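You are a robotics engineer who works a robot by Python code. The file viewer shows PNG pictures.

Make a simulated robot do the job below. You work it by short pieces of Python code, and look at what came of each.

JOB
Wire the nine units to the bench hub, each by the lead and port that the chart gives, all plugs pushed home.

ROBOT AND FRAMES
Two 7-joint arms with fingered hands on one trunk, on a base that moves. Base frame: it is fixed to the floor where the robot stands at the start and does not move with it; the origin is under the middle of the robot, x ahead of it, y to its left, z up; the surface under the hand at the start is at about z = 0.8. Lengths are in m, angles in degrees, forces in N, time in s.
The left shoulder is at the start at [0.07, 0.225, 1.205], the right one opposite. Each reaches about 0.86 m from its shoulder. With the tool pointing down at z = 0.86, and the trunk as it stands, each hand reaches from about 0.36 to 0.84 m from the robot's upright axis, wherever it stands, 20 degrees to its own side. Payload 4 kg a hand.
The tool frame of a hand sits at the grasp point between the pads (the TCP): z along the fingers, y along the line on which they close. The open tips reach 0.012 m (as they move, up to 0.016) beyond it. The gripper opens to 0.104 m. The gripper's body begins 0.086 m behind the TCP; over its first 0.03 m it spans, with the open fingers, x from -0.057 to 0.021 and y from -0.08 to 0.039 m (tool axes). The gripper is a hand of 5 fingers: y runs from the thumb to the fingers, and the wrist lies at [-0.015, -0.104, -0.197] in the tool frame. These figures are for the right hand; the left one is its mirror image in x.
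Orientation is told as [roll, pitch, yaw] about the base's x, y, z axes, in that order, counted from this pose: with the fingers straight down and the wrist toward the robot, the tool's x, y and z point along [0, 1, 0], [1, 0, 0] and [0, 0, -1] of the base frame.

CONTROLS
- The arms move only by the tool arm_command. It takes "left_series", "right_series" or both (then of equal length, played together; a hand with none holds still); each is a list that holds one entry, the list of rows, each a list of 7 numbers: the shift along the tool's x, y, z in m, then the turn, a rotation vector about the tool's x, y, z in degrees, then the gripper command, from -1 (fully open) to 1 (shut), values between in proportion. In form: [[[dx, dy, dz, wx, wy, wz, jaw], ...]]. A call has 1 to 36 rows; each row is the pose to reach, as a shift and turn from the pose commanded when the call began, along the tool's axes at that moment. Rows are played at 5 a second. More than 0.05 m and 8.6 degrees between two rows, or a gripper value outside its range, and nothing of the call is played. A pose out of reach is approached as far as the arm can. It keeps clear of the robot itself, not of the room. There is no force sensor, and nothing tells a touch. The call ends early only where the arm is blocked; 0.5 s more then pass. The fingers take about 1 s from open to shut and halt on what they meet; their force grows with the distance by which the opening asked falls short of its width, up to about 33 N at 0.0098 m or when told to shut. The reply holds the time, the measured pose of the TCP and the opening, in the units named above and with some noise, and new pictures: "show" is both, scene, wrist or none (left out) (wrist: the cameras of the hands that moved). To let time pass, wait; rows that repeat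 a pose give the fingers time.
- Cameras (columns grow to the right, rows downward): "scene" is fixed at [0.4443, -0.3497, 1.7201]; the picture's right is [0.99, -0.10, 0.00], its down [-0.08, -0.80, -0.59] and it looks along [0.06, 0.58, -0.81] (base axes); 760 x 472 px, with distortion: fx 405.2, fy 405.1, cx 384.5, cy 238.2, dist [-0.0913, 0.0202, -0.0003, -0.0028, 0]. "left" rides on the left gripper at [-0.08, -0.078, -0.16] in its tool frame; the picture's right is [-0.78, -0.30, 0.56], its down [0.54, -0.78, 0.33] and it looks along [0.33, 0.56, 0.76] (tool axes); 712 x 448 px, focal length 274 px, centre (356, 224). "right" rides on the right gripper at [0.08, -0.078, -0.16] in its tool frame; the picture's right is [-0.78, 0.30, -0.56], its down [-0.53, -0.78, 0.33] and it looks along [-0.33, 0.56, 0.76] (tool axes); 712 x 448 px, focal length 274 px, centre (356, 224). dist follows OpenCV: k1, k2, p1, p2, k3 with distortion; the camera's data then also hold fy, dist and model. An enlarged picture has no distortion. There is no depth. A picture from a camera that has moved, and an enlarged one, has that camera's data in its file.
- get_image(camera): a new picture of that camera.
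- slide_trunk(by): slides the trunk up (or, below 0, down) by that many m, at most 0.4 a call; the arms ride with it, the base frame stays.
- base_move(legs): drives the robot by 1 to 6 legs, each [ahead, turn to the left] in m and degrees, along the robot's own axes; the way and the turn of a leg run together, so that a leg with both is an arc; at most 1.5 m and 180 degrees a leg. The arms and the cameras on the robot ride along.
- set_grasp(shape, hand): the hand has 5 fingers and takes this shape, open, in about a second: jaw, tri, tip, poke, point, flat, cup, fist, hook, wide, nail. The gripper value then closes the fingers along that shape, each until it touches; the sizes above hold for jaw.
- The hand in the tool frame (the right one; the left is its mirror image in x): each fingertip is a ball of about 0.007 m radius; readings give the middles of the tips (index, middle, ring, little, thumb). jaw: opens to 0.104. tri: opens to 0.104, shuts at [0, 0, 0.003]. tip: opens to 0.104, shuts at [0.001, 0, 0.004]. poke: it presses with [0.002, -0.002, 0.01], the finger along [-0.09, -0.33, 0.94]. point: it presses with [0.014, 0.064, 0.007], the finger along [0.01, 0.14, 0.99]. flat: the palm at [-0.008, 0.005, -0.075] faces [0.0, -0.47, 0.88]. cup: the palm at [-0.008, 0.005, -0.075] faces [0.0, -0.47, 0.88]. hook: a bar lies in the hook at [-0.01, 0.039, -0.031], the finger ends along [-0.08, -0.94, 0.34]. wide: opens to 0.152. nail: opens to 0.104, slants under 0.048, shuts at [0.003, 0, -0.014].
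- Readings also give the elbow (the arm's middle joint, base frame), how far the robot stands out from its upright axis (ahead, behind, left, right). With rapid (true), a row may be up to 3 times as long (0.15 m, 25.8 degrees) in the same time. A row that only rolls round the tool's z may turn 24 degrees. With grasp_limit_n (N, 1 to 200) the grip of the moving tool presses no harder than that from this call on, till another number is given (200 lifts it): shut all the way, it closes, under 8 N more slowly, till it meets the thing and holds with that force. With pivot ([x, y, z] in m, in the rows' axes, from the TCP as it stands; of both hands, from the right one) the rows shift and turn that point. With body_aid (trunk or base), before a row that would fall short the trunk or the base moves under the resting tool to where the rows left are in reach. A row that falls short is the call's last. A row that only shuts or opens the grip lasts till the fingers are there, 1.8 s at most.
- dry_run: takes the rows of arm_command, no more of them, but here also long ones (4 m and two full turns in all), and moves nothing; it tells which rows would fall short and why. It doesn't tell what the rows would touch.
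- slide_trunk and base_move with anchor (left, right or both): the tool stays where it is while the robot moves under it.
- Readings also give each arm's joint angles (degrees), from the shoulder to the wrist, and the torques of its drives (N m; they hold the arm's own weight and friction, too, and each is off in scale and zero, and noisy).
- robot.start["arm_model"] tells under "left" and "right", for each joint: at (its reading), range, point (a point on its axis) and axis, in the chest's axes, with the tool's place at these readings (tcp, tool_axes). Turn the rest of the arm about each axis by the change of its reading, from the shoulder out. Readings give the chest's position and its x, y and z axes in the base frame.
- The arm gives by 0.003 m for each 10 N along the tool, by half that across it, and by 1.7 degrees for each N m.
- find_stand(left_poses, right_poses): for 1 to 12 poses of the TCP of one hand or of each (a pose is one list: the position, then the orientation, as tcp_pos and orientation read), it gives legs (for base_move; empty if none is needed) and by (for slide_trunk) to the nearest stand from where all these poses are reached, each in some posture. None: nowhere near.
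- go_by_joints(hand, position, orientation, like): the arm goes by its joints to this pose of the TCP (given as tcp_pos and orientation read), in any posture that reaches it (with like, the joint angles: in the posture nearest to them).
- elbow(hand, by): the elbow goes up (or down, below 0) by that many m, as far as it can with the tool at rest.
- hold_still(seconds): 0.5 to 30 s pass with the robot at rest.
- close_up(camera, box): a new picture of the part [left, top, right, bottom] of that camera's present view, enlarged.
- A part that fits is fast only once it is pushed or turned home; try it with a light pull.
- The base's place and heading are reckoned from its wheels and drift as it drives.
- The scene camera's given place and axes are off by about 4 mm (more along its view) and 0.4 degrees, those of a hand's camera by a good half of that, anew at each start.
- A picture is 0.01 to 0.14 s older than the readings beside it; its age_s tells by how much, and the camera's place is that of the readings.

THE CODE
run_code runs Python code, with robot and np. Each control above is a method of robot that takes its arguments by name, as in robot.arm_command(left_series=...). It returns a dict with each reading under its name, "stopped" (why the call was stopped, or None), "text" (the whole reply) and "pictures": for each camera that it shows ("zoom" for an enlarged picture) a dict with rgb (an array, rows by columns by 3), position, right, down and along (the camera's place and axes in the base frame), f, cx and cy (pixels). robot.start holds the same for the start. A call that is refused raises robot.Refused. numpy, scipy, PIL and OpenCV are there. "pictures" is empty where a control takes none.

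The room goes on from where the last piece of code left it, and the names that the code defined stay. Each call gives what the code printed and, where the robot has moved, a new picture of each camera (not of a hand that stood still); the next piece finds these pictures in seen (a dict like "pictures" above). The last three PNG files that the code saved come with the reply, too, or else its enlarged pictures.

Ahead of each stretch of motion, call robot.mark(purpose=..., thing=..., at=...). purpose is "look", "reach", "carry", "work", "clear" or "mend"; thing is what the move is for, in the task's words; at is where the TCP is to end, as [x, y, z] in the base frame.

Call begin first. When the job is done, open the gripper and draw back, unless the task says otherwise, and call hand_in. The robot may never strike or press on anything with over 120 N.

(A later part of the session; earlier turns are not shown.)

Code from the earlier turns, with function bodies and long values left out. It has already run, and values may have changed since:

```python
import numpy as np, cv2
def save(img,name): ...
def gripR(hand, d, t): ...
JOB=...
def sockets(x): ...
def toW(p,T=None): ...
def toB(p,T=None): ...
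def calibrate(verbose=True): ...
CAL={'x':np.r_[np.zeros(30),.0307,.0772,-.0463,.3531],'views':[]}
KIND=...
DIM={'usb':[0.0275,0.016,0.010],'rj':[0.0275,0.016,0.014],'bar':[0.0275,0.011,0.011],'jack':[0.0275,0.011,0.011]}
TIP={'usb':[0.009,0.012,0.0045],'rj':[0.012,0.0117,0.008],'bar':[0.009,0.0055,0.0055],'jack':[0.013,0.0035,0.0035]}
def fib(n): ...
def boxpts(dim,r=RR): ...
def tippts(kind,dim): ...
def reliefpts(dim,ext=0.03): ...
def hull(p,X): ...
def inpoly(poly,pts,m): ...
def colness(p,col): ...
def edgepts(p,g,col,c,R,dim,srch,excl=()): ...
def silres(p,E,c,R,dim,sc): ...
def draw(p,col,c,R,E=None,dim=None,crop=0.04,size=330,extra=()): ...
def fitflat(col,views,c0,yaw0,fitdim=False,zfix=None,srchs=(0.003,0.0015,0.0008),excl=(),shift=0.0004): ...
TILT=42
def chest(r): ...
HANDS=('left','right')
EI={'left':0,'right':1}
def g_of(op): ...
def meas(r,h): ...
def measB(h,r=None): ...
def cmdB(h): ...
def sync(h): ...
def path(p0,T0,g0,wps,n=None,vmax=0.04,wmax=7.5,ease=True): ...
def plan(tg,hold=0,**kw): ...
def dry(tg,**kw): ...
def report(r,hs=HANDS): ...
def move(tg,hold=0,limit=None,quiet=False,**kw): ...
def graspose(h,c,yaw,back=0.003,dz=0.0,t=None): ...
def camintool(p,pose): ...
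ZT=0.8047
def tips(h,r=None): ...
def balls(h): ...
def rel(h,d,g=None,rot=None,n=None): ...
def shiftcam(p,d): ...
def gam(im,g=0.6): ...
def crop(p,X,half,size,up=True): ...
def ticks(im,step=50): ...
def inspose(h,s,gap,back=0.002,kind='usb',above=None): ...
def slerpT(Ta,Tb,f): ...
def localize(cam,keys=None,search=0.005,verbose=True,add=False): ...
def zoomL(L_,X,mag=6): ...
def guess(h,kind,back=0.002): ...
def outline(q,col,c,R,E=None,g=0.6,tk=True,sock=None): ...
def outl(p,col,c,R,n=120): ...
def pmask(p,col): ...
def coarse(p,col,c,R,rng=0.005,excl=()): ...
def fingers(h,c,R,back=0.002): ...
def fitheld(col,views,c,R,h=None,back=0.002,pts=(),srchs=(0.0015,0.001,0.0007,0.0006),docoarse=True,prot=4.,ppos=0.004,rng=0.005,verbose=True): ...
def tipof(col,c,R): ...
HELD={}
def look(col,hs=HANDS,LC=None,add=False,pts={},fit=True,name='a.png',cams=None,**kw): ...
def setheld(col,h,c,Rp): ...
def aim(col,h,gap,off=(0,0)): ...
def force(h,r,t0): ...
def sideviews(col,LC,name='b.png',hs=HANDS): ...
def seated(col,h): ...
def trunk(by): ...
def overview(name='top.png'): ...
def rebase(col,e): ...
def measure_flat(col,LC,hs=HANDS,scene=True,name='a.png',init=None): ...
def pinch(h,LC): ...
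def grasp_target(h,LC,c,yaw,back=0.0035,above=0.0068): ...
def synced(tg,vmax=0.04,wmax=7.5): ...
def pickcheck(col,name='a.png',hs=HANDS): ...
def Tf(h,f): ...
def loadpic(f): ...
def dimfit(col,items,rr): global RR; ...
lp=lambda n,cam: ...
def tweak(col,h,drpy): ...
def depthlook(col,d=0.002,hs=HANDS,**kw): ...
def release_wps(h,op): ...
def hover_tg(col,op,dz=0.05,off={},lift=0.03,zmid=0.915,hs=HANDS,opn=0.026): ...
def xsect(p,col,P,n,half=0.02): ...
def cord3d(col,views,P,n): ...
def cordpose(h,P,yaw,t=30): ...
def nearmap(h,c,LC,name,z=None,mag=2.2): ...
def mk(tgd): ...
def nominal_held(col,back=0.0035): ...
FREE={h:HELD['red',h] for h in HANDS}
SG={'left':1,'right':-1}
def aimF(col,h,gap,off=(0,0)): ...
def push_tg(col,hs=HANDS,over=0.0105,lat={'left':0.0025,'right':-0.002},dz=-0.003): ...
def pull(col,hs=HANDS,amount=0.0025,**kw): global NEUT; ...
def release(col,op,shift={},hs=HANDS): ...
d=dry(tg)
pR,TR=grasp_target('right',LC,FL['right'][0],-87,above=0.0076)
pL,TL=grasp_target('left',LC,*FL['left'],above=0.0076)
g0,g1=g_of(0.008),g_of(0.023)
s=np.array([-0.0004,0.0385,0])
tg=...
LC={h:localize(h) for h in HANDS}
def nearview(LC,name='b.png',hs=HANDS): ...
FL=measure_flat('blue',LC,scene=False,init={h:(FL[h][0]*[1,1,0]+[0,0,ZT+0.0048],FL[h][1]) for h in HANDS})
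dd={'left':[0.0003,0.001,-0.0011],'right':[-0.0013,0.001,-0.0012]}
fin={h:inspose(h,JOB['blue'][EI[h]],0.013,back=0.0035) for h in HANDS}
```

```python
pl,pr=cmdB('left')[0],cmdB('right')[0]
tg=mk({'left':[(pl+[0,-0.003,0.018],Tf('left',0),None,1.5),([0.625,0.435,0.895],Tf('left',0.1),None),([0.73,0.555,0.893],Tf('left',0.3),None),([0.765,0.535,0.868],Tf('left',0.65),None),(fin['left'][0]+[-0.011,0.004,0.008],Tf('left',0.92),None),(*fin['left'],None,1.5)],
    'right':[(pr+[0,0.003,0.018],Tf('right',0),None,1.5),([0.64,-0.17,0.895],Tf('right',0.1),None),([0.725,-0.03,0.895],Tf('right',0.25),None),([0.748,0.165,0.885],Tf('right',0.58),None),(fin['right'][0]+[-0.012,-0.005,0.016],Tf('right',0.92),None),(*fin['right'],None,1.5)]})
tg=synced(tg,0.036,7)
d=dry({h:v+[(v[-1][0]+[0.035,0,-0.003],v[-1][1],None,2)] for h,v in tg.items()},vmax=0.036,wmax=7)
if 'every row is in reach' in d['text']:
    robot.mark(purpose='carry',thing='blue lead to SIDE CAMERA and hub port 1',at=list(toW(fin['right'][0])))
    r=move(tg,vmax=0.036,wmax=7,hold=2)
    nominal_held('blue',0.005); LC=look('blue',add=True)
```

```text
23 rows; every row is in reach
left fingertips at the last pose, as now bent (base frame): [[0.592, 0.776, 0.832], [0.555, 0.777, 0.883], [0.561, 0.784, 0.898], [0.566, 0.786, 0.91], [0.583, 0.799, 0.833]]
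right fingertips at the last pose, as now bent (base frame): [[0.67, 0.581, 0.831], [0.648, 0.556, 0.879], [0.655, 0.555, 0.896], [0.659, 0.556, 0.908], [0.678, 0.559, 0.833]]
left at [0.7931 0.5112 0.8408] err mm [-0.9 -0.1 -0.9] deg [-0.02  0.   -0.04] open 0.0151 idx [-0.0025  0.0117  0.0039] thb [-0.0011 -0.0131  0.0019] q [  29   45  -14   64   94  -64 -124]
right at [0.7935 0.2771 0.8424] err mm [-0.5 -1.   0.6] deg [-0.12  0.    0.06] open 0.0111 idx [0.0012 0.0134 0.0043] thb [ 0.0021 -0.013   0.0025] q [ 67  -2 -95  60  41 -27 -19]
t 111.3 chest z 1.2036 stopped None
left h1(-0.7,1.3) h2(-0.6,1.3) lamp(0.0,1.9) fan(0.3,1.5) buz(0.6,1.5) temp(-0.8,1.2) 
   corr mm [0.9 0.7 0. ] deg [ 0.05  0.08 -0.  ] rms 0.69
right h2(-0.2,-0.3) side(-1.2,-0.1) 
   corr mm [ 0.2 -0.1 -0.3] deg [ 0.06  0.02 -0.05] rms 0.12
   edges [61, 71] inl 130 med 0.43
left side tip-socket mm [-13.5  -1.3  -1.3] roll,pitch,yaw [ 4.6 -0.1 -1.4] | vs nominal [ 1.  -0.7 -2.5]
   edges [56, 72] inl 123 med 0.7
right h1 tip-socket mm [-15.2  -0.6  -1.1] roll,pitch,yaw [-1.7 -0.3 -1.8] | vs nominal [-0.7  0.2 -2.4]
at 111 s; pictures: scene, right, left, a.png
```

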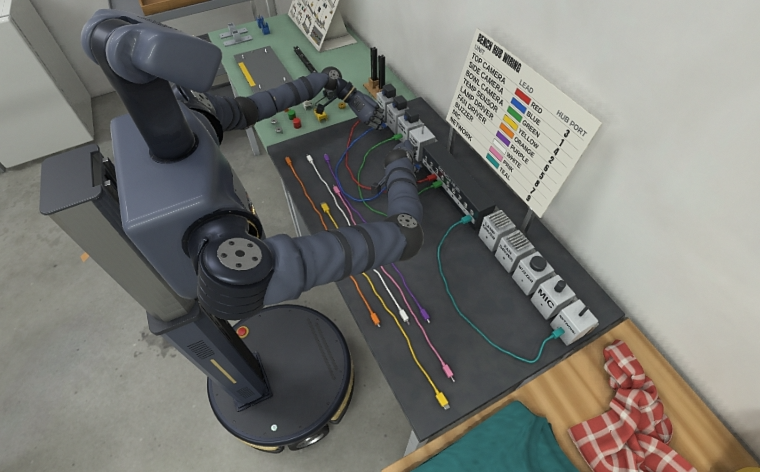

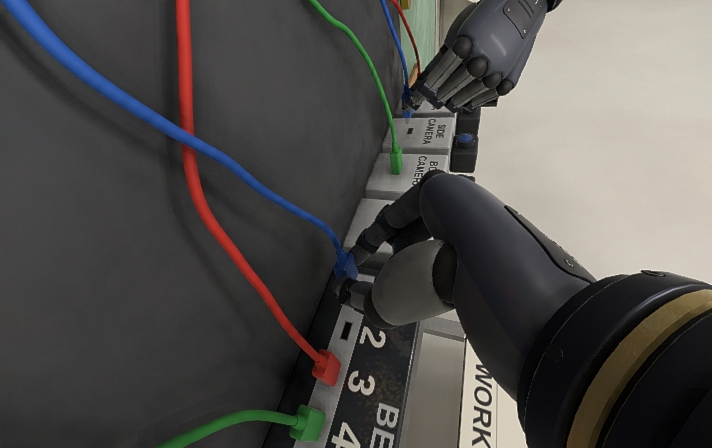

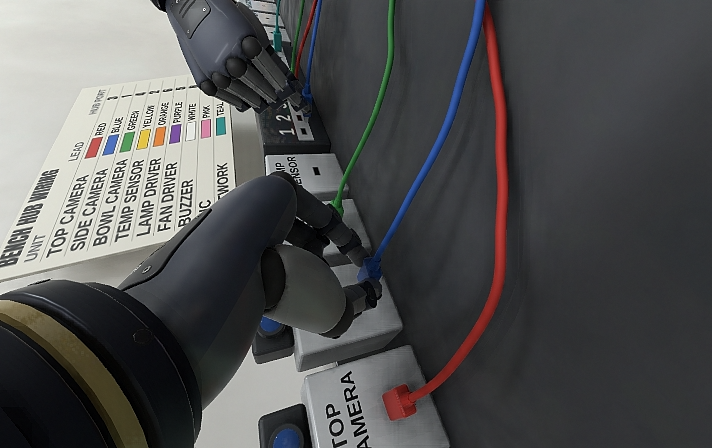

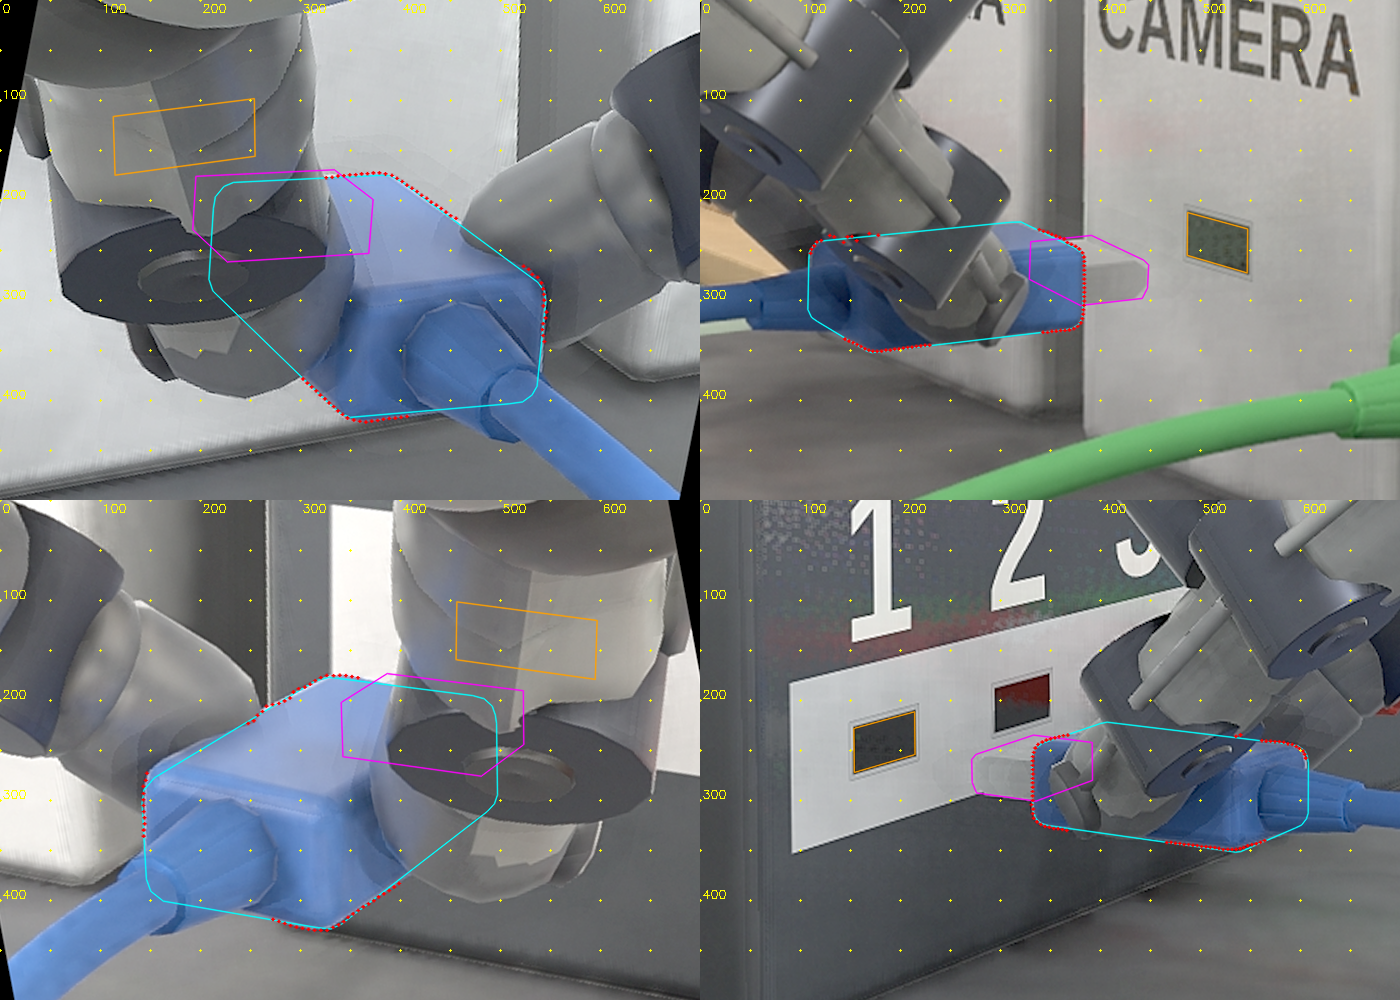

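```python
def closein(col,hs=HANDS,gap=0.003,**kw):
    robot.mark(purpose='work',thing='%s plugs into their sockets'%col,at=list(toW(aim(col,hs[-1],-0.009)[0])))
    r=move({h:[(*aim(col,h,gap),None)] for h in hs},vmax=0.005,wmax=3.5,hold=2)
    return look(col,hs=hs,add=True,**kw)
LC=closein('blue')
```

```text
left at [0.8035 0.5117 0.8427] err mm [-1.  -0.8 -0.3] deg [ 0.16  0.2  -0.07] open 0.0151 idx [-0.0025  0.0117  0.0039] thb [-0.0011 -0.0131  0.0019] q [  31   43  -13   59   96  -65 -126]
right at [0.8051 0.2772 0.8436] err mm [-1.1 -0.5  0.6] deg [-0.04 -0.24 -0.25] open 0.0114 idx [0.     0.0125 0.0044] thb [-0.0003 -0.0134  0.0034] q [ 67  -2 -93  57  49 -23 -28]
t 112.4 chest z 1.2035 stopped None
left h7(-1.2,-0.5) h8(-1.2,-0.5) lamp(-1.1,0.1) fan(-0.9,-0.5) temp(-0.9,-0.5) 
   corr mm [-0.2  0.6  0. ] deg [ 0.01 -0.03  0.04] rms 0.98
right h2(0.4,1.4) 
   corr mm [-0.9  0.  -0.1] deg [-0.01 -0.1   0.03] rms 0.15
   edges [63, 73] inl 131 med 0.69
left side tip-socket mm [-2.3 -1.  -0.2] roll,pitch,yaw [ 0.2 -0.6 -0.5] | vs nominal [ 1.8 -1.7 -2.8]
   edges [59, 72] inl 127 med 0.4
right h1 tip-socket mm [-2.1 -0.4  0.9] roll,pitch,yaw [-1.5 -0.2  0.4] | vs nominal [ 0.2 -0.4 -1.5]
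at 112 s; pictures: scene, right, left, a.png
```

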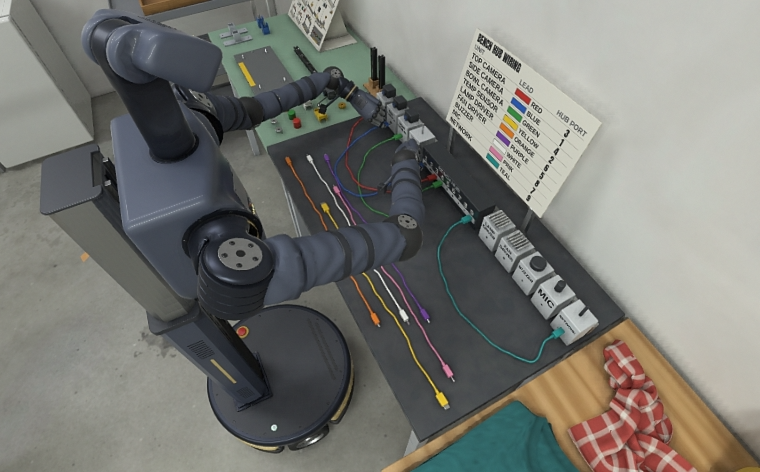

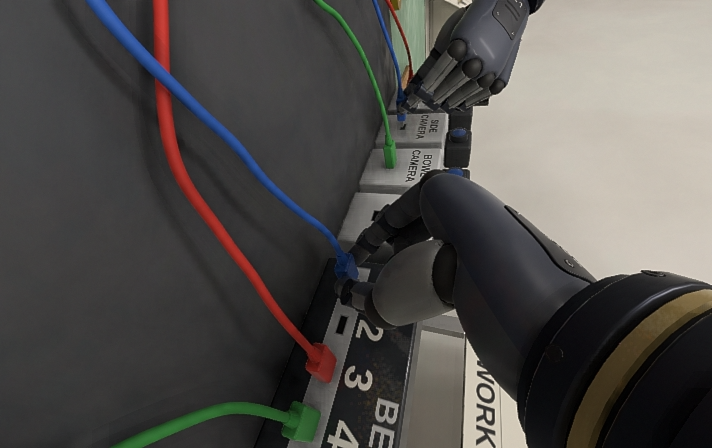

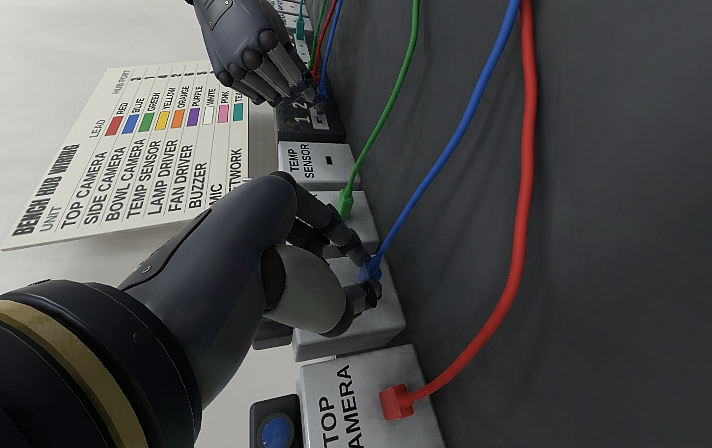

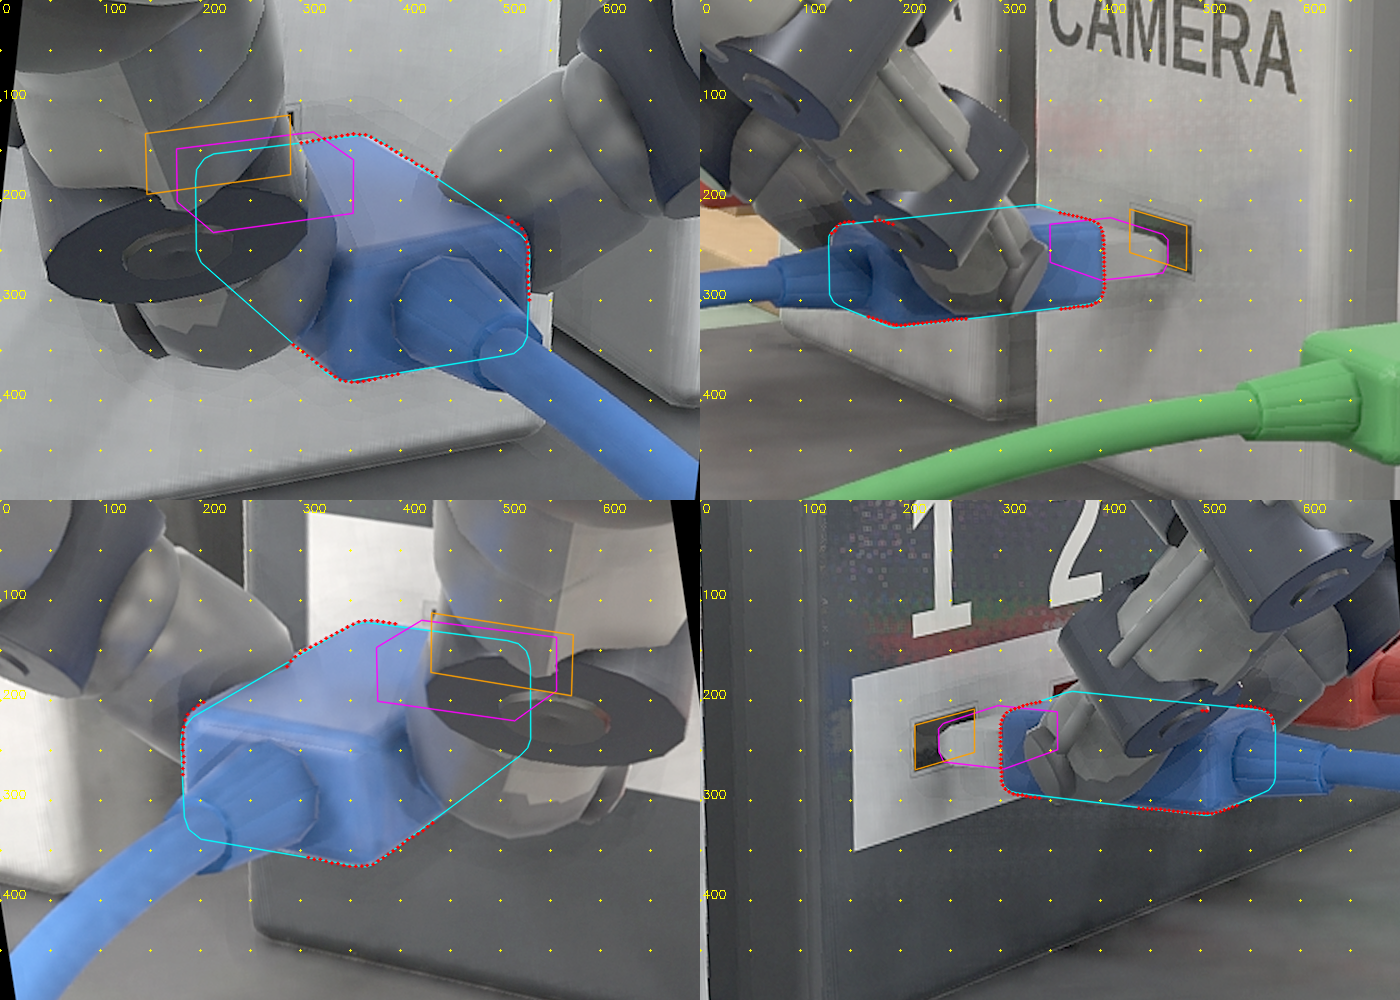

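```python
def enter(col,hs=HANDS,depth=0.0055,**kw):
    global FREE
    FREE={h:HELD[col,h] for h in hs}
    r=move({h:[(*aimF(col,h,0.001),None,1.3),(*aimF(col,h,-depth,(SG[h]*0.0003,-0.0002)),None)] for h in hs},vmax=0.0025,hold=1)
    return depthlook(col,TIP[KIND[col]][0]-depth+0.002,hs=hs,**kw)
LC=enter('blue')
```

```text
left at [0.8085 0.513  0.8448] err mm [-3.8 -0.6  1.6] deg [-0.13 -0.   -0.17] open 0.0152 idx [-0.0025  0.0117  0.0039] thb [-0.0021 -0.0132  0.0015] q [  33   42  -14   56   96  -66 -126]
right at [0.8106 0.2796 0.8433] err mm [-3.3  1.8  1.4] deg [-0.15  0.11  0.15] open 0.0106 idx [0.0005 0.0123 0.0034] thb [-0.0004 -0.0117  0.0028] q [ 67  -3 -94  54  54 -21 -32]
t 114.1 chest z 1.2042 stopped None
left h6(2.1,-0.6) h7(2.2,-0.6) h8(2.4,-0.6) lamp(3.5,-0.2) temp(0.9,-0.5) 
   corr mm [-0.4 -0.2 -0.2] deg [ 0.06 -0.05  0.03] rms 0.59
right h2(0.7,0.8) temp(1.2,0.7) 
   corr mm [-0.7  0.3  0.3] deg [-0.08 -0.05  0.07] rms 0.29
   edges [59, 72] inl 116 med 0.81
left side tip-socket mm [0.6 1.5 0.9] roll,pitch,yaw [-0.5  0.6  1.3] | vs nominal [-3.1 -1.  -1.6]
   edges [58, 72] inl 125 med 0.32
right h1 tip-socket mm [2.  0.4 0.4] roll,pitch,yaw [-2.   0.7  0.7] | vs nominal [-3.3  0.1 -0.6]
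at 114 s; pictures: scene, right, left, a.png
```

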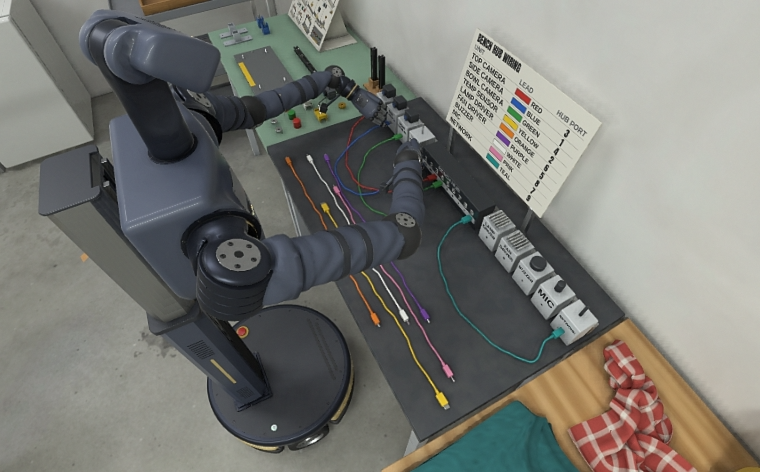

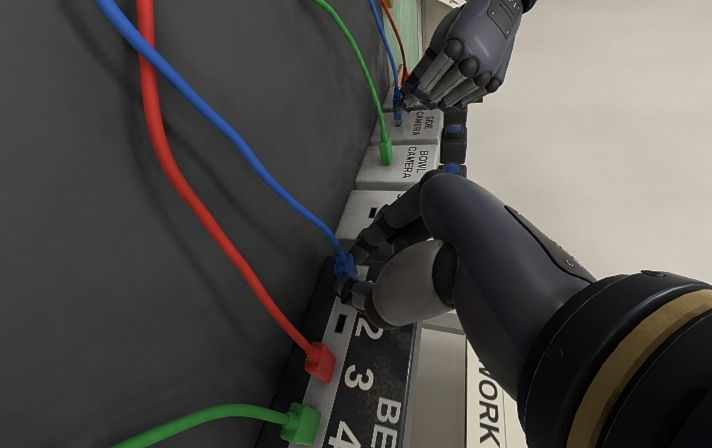

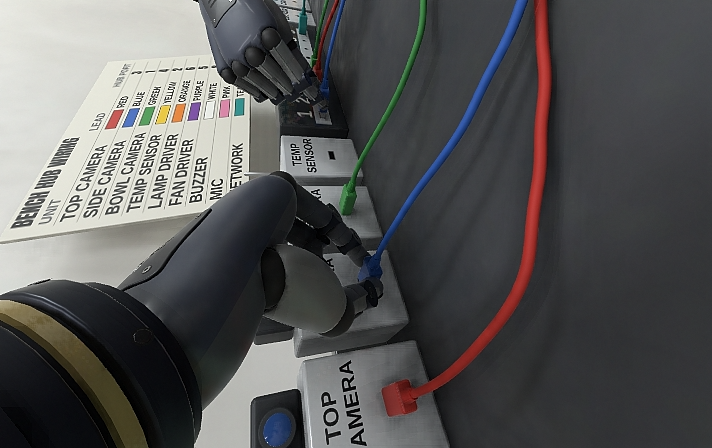

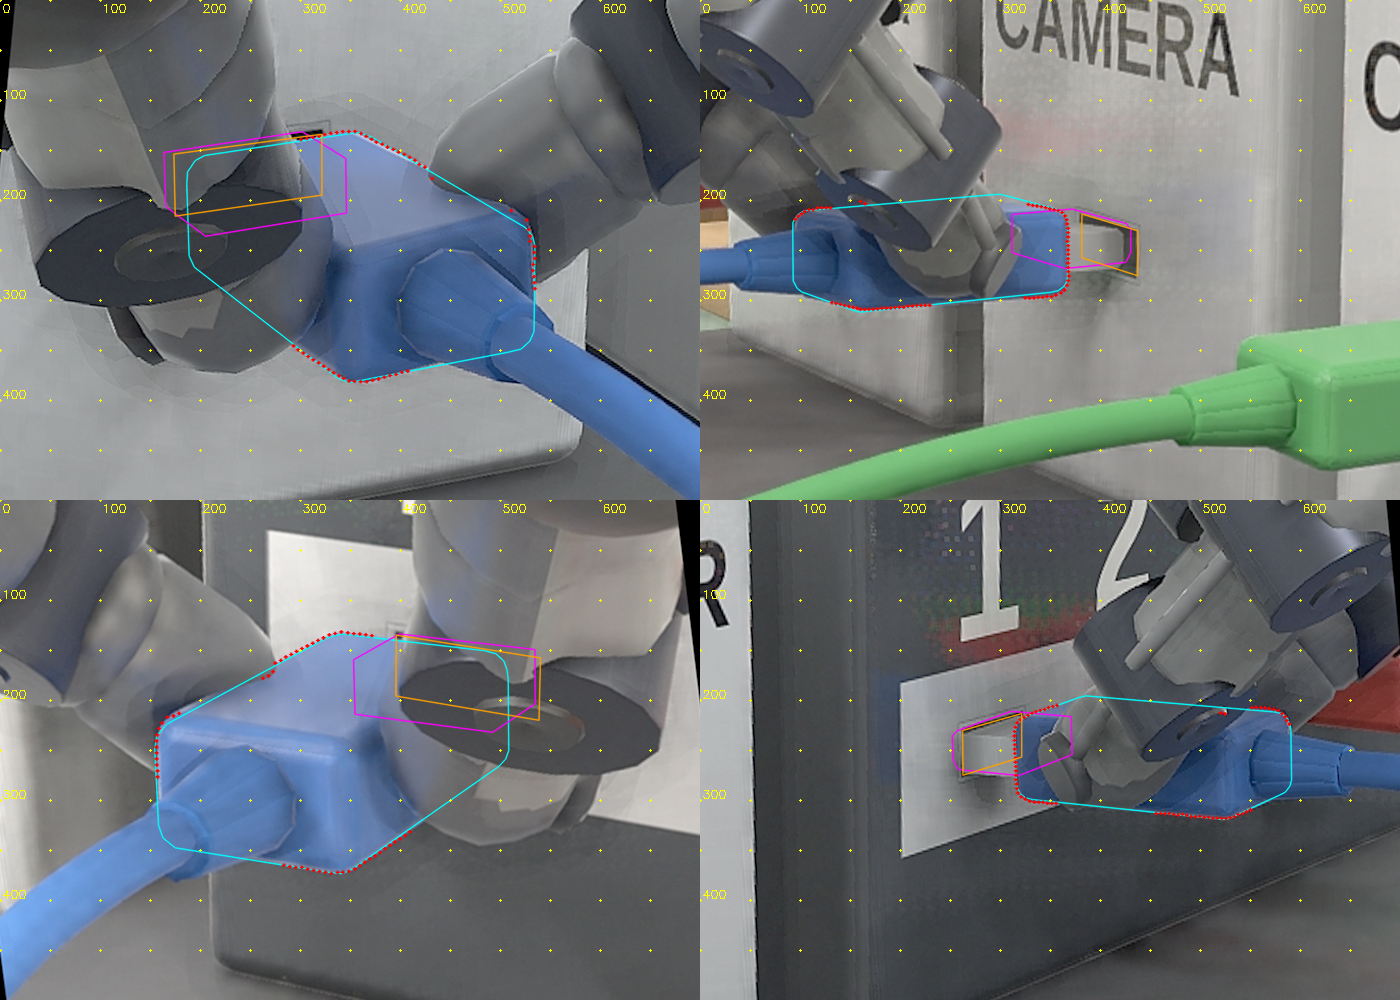

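```python
robot.mark(purpose='mend',thing='blue plug caught at the SIDE CAMERA socket',at=list(toW(cmdB('left')[0]+[-0.0065,-0.001,0])))
r=move({'left':[rel('left',[-0.0045,-0.0002,0.0002],n=1.5),rel('left',[-0.0065,-0.0012,0.0],n=1)]},ease=False,hold=2)
HELD['blue','left']=FREE['left']
LC=look('blue',hs=('left',))
```

```text
left at [0.8058 0.5124 0.8446] err mm [ 0.  -0.   1.4] deg [-0.02 -0.3   0.06] open 0.015 idx [-0.0025  0.0117  0.0039] thb [ 0.001  -0.0132  0.0025] q [  32   43  -13   58   96  -65 -125]
t 115.2 chest z 1.2044 stopped None
left h6(2.8,-0.6) h7(2.9,-0.6) h8(3.2,-0.6) lamp(4.0,-0.1) temp(1.6,-0.6) 
   corr mm [-0.7 -0.8 -0.2] deg [ 0.04 -0.04  0.06] rms 0.73
right h2(0.4,0.9) temp(0.9,0.7) 
   corr mm [-0.6  0.2  0.5] deg [-0.07 -0.05  0.07] rms 0.33
   edges [65, 73] inl 138 med 0.49
left side tip-socket mm [-0.3 -1.   2.6] roll,pitch,yaw [ 2.1  0.  -2.8] | vs nominal [ 2.5 -0.7 -0.1]
at 115 s; pictures: scene, a.png
```

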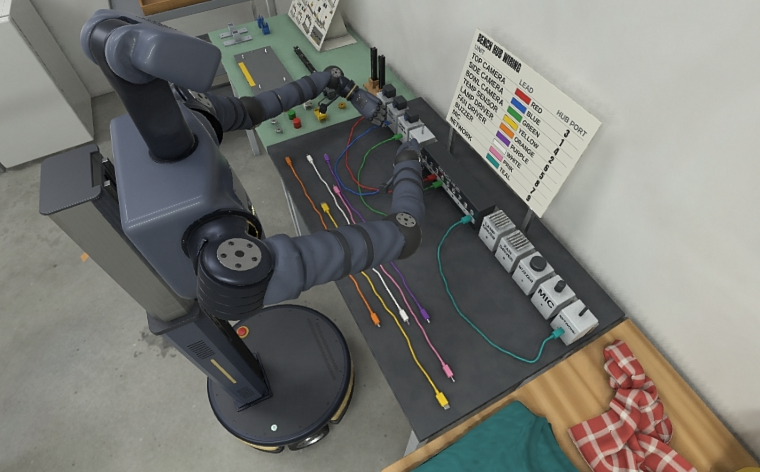

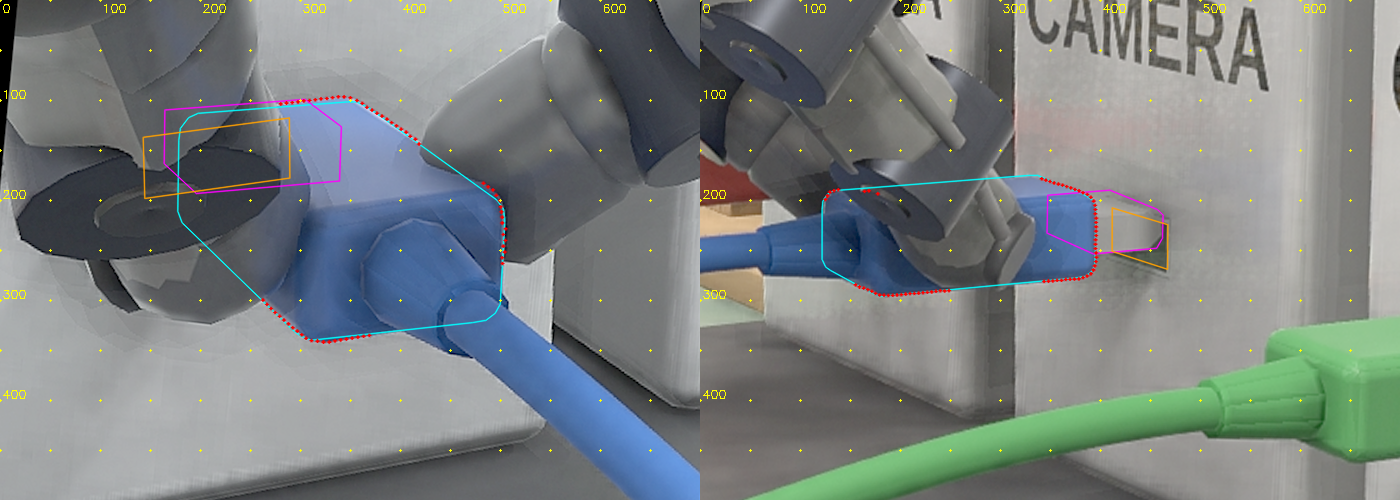

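```python
robot.mark(purpose='work',thing='blue plug into SIDE CAMERA',at=list(toW(aim('blue','left',-0.009)[0])))
ct,Rt=HELD['blue','left']; HELD['blue','left']=(ct,slerpT(FREE['left'][1],Rt,0.65))
p_,T_=cmdB('left'); tipnow=np.array([-0.0003,-0.001,0.0026])+sockets(CAL['x'])['side']
Rp=T_@HELD['blue','left'][1]; HELD['blue','left']=((tipnow-Rp[:,0]*0.0233-p_)@T_,HELD['blue','left'][1])
r=move({'left':[(*aim('blue','left',0.001,(-0.0002,0)),None,2)]},ease=False,hold=2)
LC=look('blue',hs=('left',))
```

```text
left at [0.8043 0.511  0.8419] err mm [-0.7 -1.3  1.3] deg [-0.06 -0.1  -0.06] open 0.0151 idx [-0.0025  0.0117  0.0039] thb [ 0.001  -0.0132  0.0025] q [  31   42  -12   59   97  -64 -124]
t 116.1 chest z 1.2044 stopped None
left h6(-1.4,-1.7) h7(-1.4,-1.7) h8(-1.4,-1.7) lamp(-1.3,-0.9) temp(-1.4,-1.8) 
   corr mm [-1.1  0.9 -0.4] deg [-0.   -0.1   0.11] rms 1.16
right h2(0.3,0.9) temp(0.8,0.7) 
   corr mm [-0.6  0.2  0.4] deg [-0.06 -0.05  0.07] rms 0.3
   edges [64, 73] inl 139 med 0.56
left side tip-socket mm [-2.6 -0.1 -1.2] roll,pitch,yaw [ 0.5  0.  -0.8] | vs nominal [ 0.9 -0.6 -1.2]
at 116 s; pictures: scene, left, a.png
```

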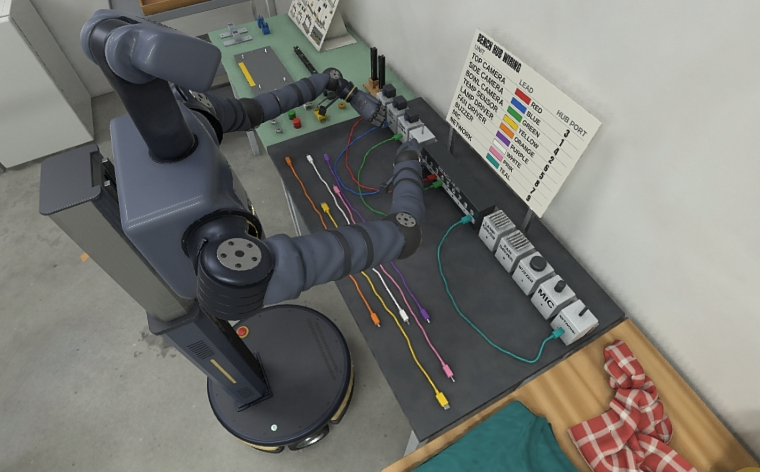

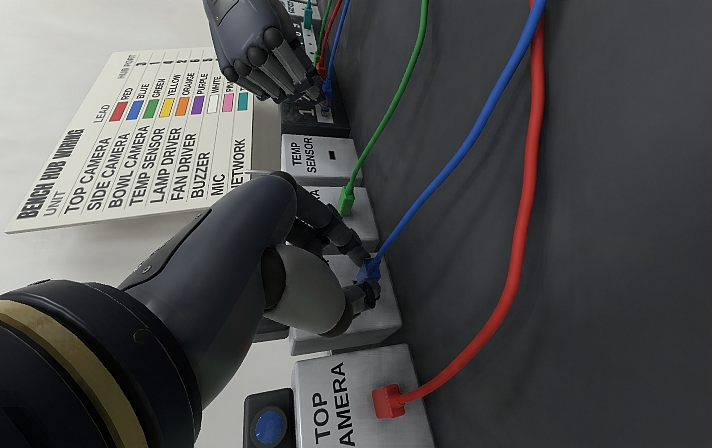

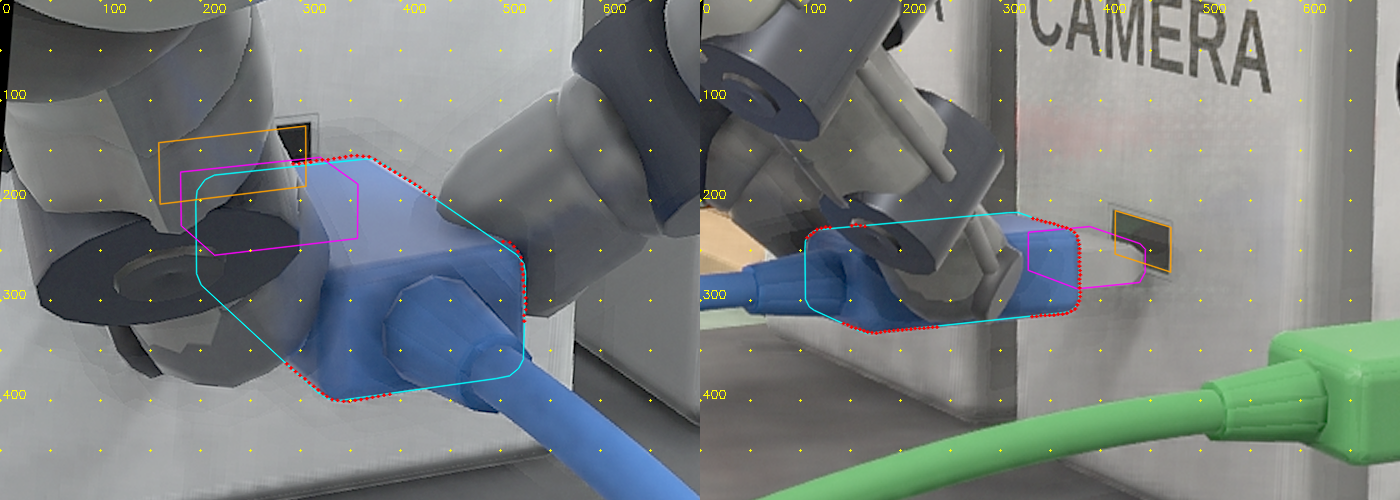

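```python
r=move({'left':[rel('left',[0.0015,-0.0002,0.0006],n=1),rel('left',[0.0075,-0.0002,0.0005],n=3)]},ease=False,hold=1)
p_,T_=cmdB('left'); FREE['left']=(HELD['blue','left'][0]+T_.T@np.array([0,0,0.0007]),HELD['blue','left'][1])
LC=depthlook('blue',0.006)
```

```text
left at [0.8089 0.5119 0.8412] err mm [-3.7 -0.2  0.1] deg [ 0.23  0.12 -0.28] open 0.0152 idx [-0.0025  0.0117  0.0039] thb [-0.0018 -0.0128  0.0017] q [  32   42  -13   56   96  -65 -125]
t 117.2 chest z 1.2034 stopped None
left h6(5.6,0.4) h7(6.0,0.4) h8(6.5,0.4) temp(2.6,0.3) 
   corr mm [-0.  -0.8 -0.2] deg [ 0.16 -0.01  0.01] rms 0.12
right h2(0.3,0.8) temp(0.8,0.7) 
   corr mm [-0.6  0.2  0.4] deg [-0.06 -0.05  0.06] rms 0.29
   edges [63, 73] inl 140 med 0.36
left side tip-socket mm [2.2 0.3 0.3] roll,pitch,yaw [-0.4 -3.1  0.4] | vs nominal [-1.7 -0.4 -1.5]
   edges [57, 73] inl 129 med 0.5
right h1 tip-socket mm [2.7 0.1 0.6] roll,pitch,yaw [-1.3 -0.  -0.3] | vs nominal [-2.7  0.2 -0.7]
at 117 s; pictures: scene, left, a.png
```

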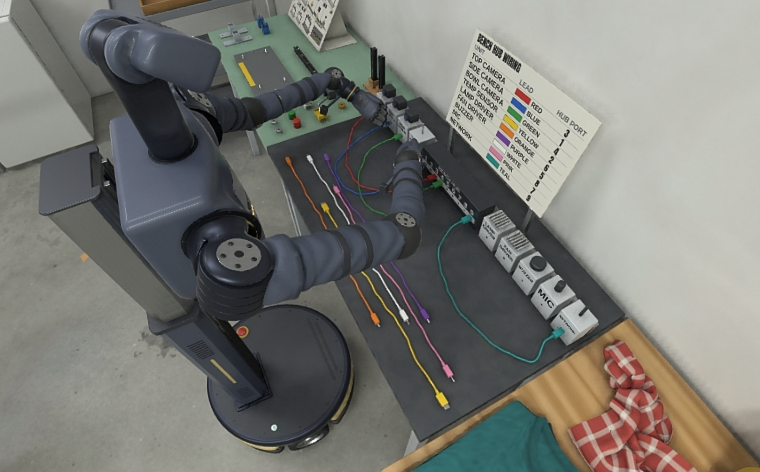

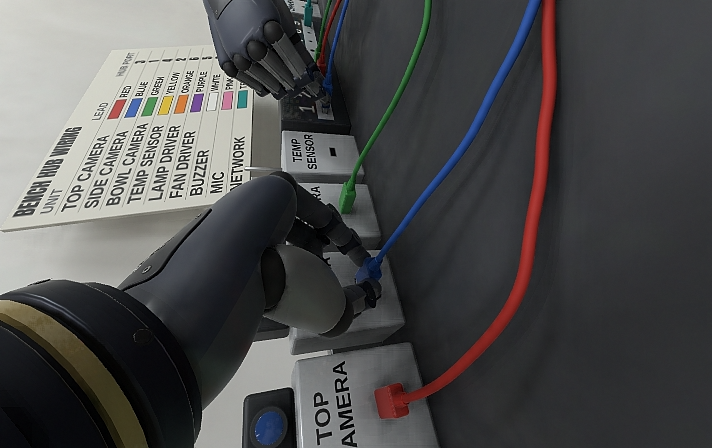

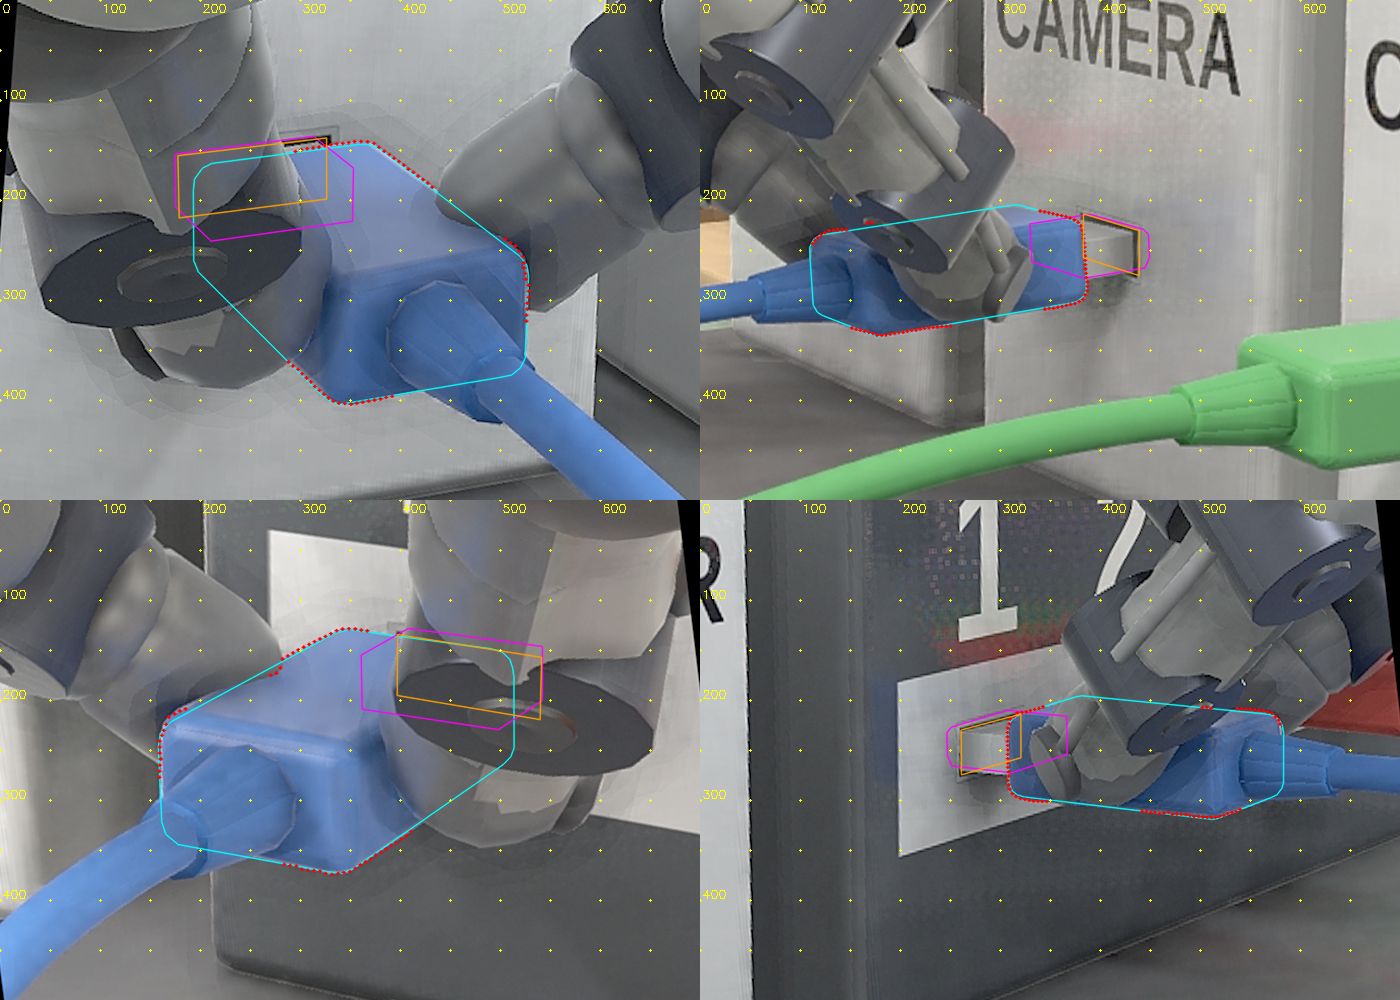

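```python
tg={'left':[rel('left',[0.003,0.0003,0.0006],n=1.3),rel('left',[0.0138,0.0018,-0.0008],n=4.4)],'right':[rel('right',[0.003,-0.0003,-0.0005],n=1.3),rel('right',[0.0138,-0.0018,-0.0026],n=4.4)]}
r=move(tg,vmax=0.0025,hold=1); print('chest',toB(chest(r)[0]))
LC=depthlook('blue',0.001); sideviews('blue',LC)
```

```text
left at [0.8184 0.5124 0.8412] err mm [-7.9 -1.5  0.9] deg [ 0.13  0.11 -0.58] open 0.0152 idx [-0.003   0.0121  0.0034] thb [-0.0015 -0.0117  0.0021] q [  36   40  -14   52   96  -66 -127]
right at [0.8181 0.2791 0.8428] err mm [-9.5  3.1  3.5] deg [-0.15  0.31  0.36] open 0.0104 idx [0.0005 0.0123 0.0034] thb [ 0.0031 -0.0116  0.0017] q [ 67  -5 -93  50  62 -20 -40]
t 118.8 chest z 1.2047 stopped None
chest [0.1536 0.1067 1.2087]
left h6(0.7,-0.3) h7(0.8,-0.3) h8(1.0,-0.3) temp(-0.1,-0.2) 
   corr mm [-0.1  0.3 -0.2] deg [ 0.06 -0.03  0.  ] rms 0.12
right h2(1.3,-0.1) temp(1.5,-0.2) 
   corr mm [-0.2  0.8 -0.6] deg [-0.08 -0.    0.02] rms 0.22
   edges [61, 74] inl 129 med 0.5
left side tip-socket mm [9.4 0.1 0.6] roll,pitch,yaw [ 0.2 -1.3 -0.4] | vs nominal [-8.4 -2.1  0.3]
   edges [53, 71] inl 117 med 0.43
right h1 tip-socket mm [5.4 0.3 0.4] roll,pitch,yaw [-0.5 -0.4 -3.1] | vs nominal [-13.6   3.4   1.5]
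at 119 s; pictures: scene, right, left, a.png, b.png
```

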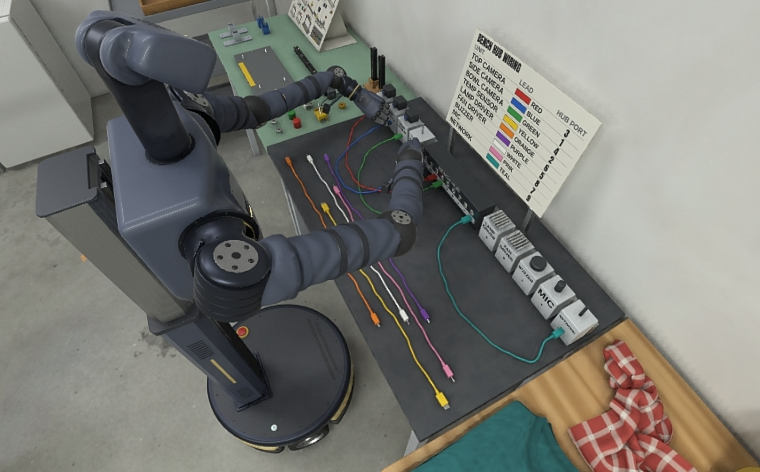

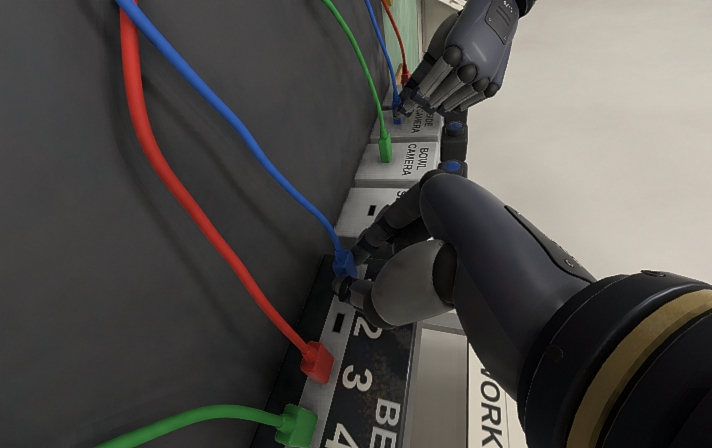

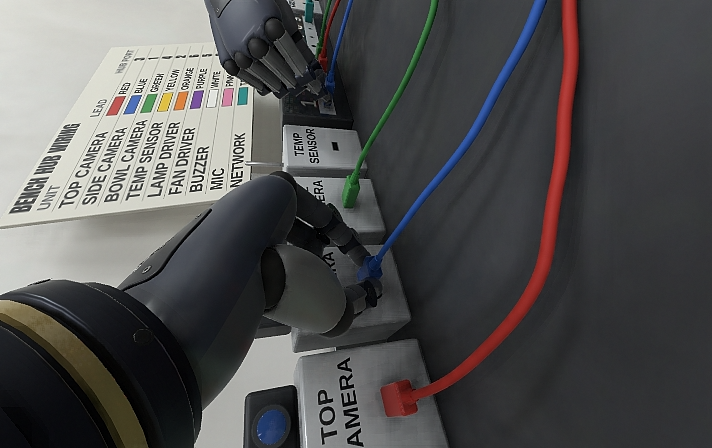

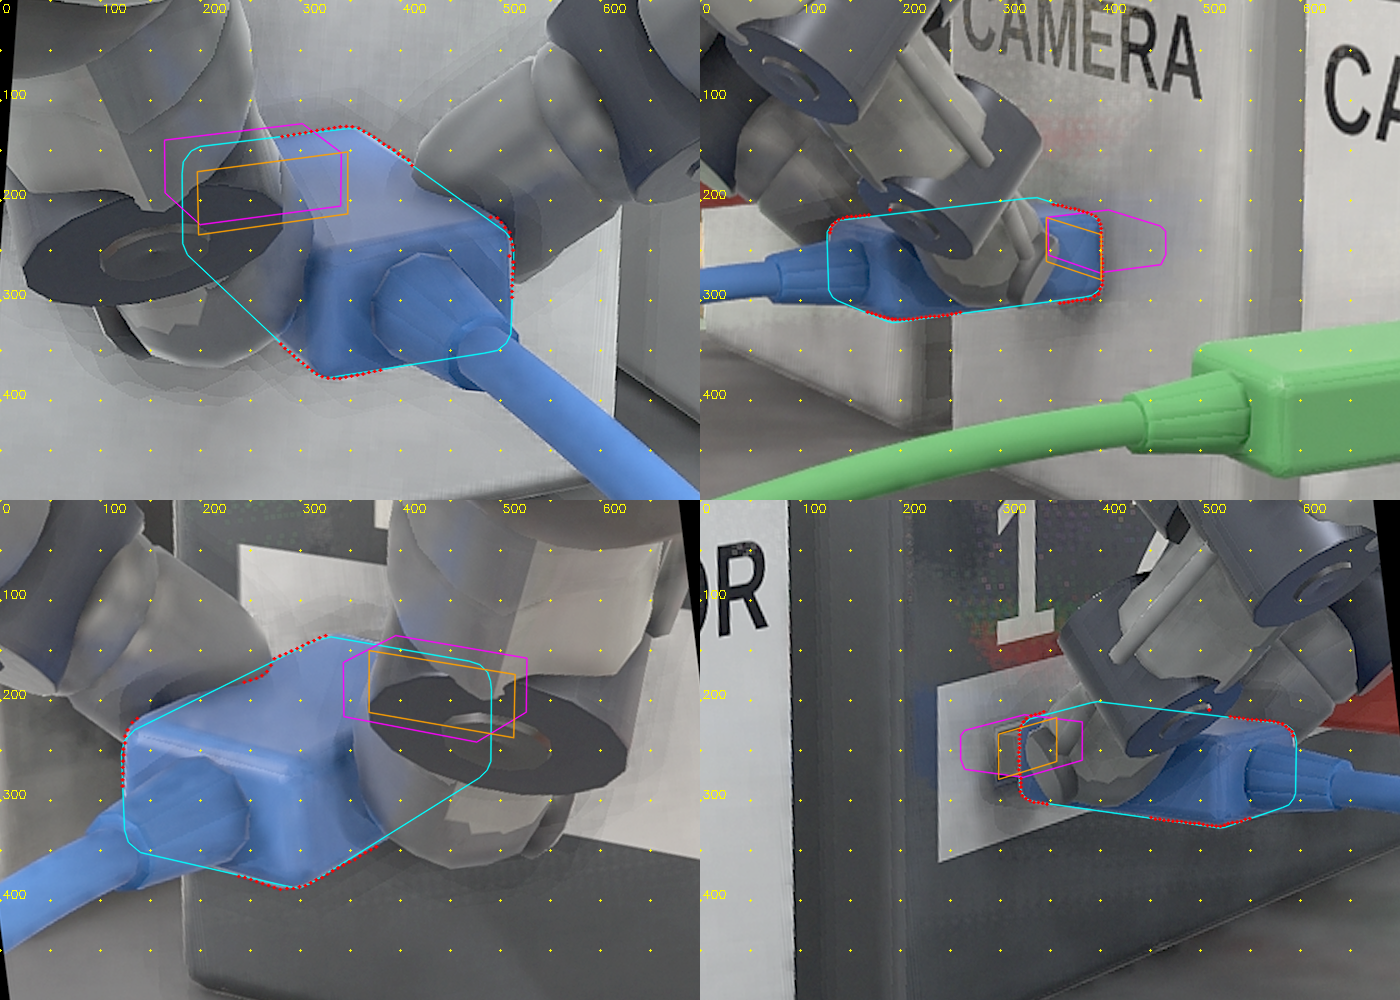

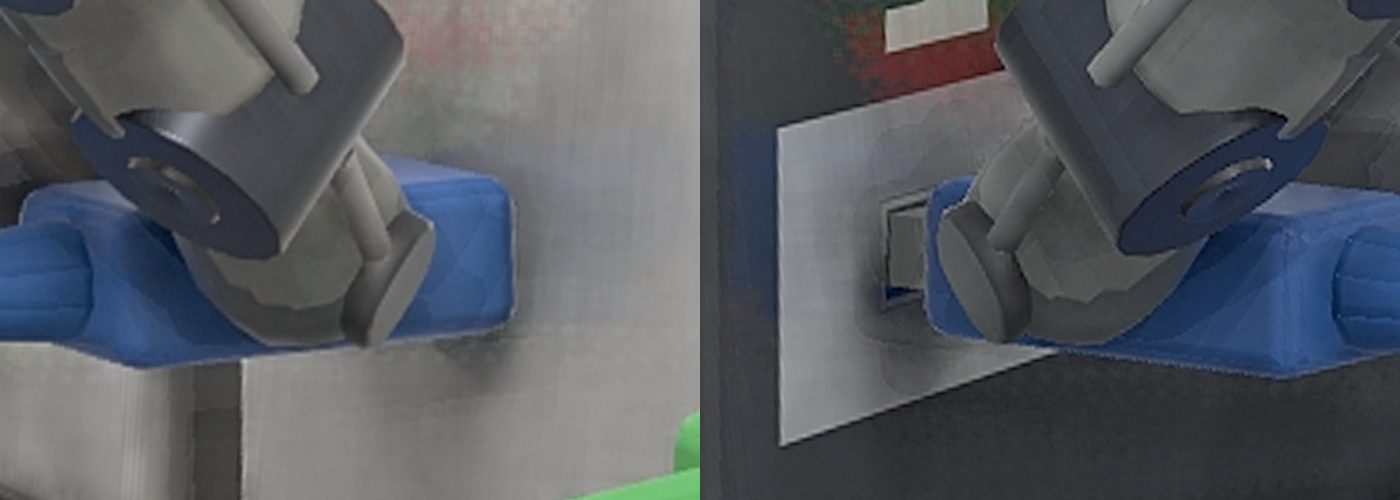

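```python
r=move({'right':[rel('right',[0.0,-0.0018,-0.0006],n=1.5),rel('right',[0.0035,-0.0027,-0.0012],n=2.5)]},ease=False,hold=1); print('chest',toB(chest(r)[0]))
LC=depthlook('blue',0.001); sideviews('blue',LC)
```

```text
right at [0.8209 0.2765 0.8421] err mm [-10.3   3.2   4. ] deg [0.05 0.21 0.66] open 0.0104 idx [0.0005 0.0123 0.0034] thb [ 0.0013 -0.0115  0.002 ] q [ 67  -5 -93  49  64 -19 -42]
t 119.9 chest z 1.2047 stopped None
chest [0.1538 0.1071 1.2087]
left h6(0.5,-0.2) h7(0.6,-0.3) h8(0.7,-0.3) temp(-0.2,-0.3) 
   corr mm [-0.1  0.4 -0.2] deg [ 0.05 -0.03  0.01] rms 0.14
right h2(0.5,-0.4) temp(0.3,-0.5) 
   corr mm [ 0.2  0.3 -0.7] deg [-0.01  0.04  0.01] rms 0.28
   edges [63, 73] inl 133 med 0.44
left side tip-socket mm [9.5 0.1 0.5] roll,pitch,yaw [-0.5 -1.3 -0.4] | vs nominal [-8.3 -2.1  0.2]
   edges [55, 67] inl 111 med 0.63
right h1 tip-socket mm [ 9.5 -0.8  0.6] roll,pitch,yaw [-0.6 -1.2 -1.2] | vs nominal [-13.1   4.2   2.6]
at 120 s; pictures: scene, right, a.png, b.png
```

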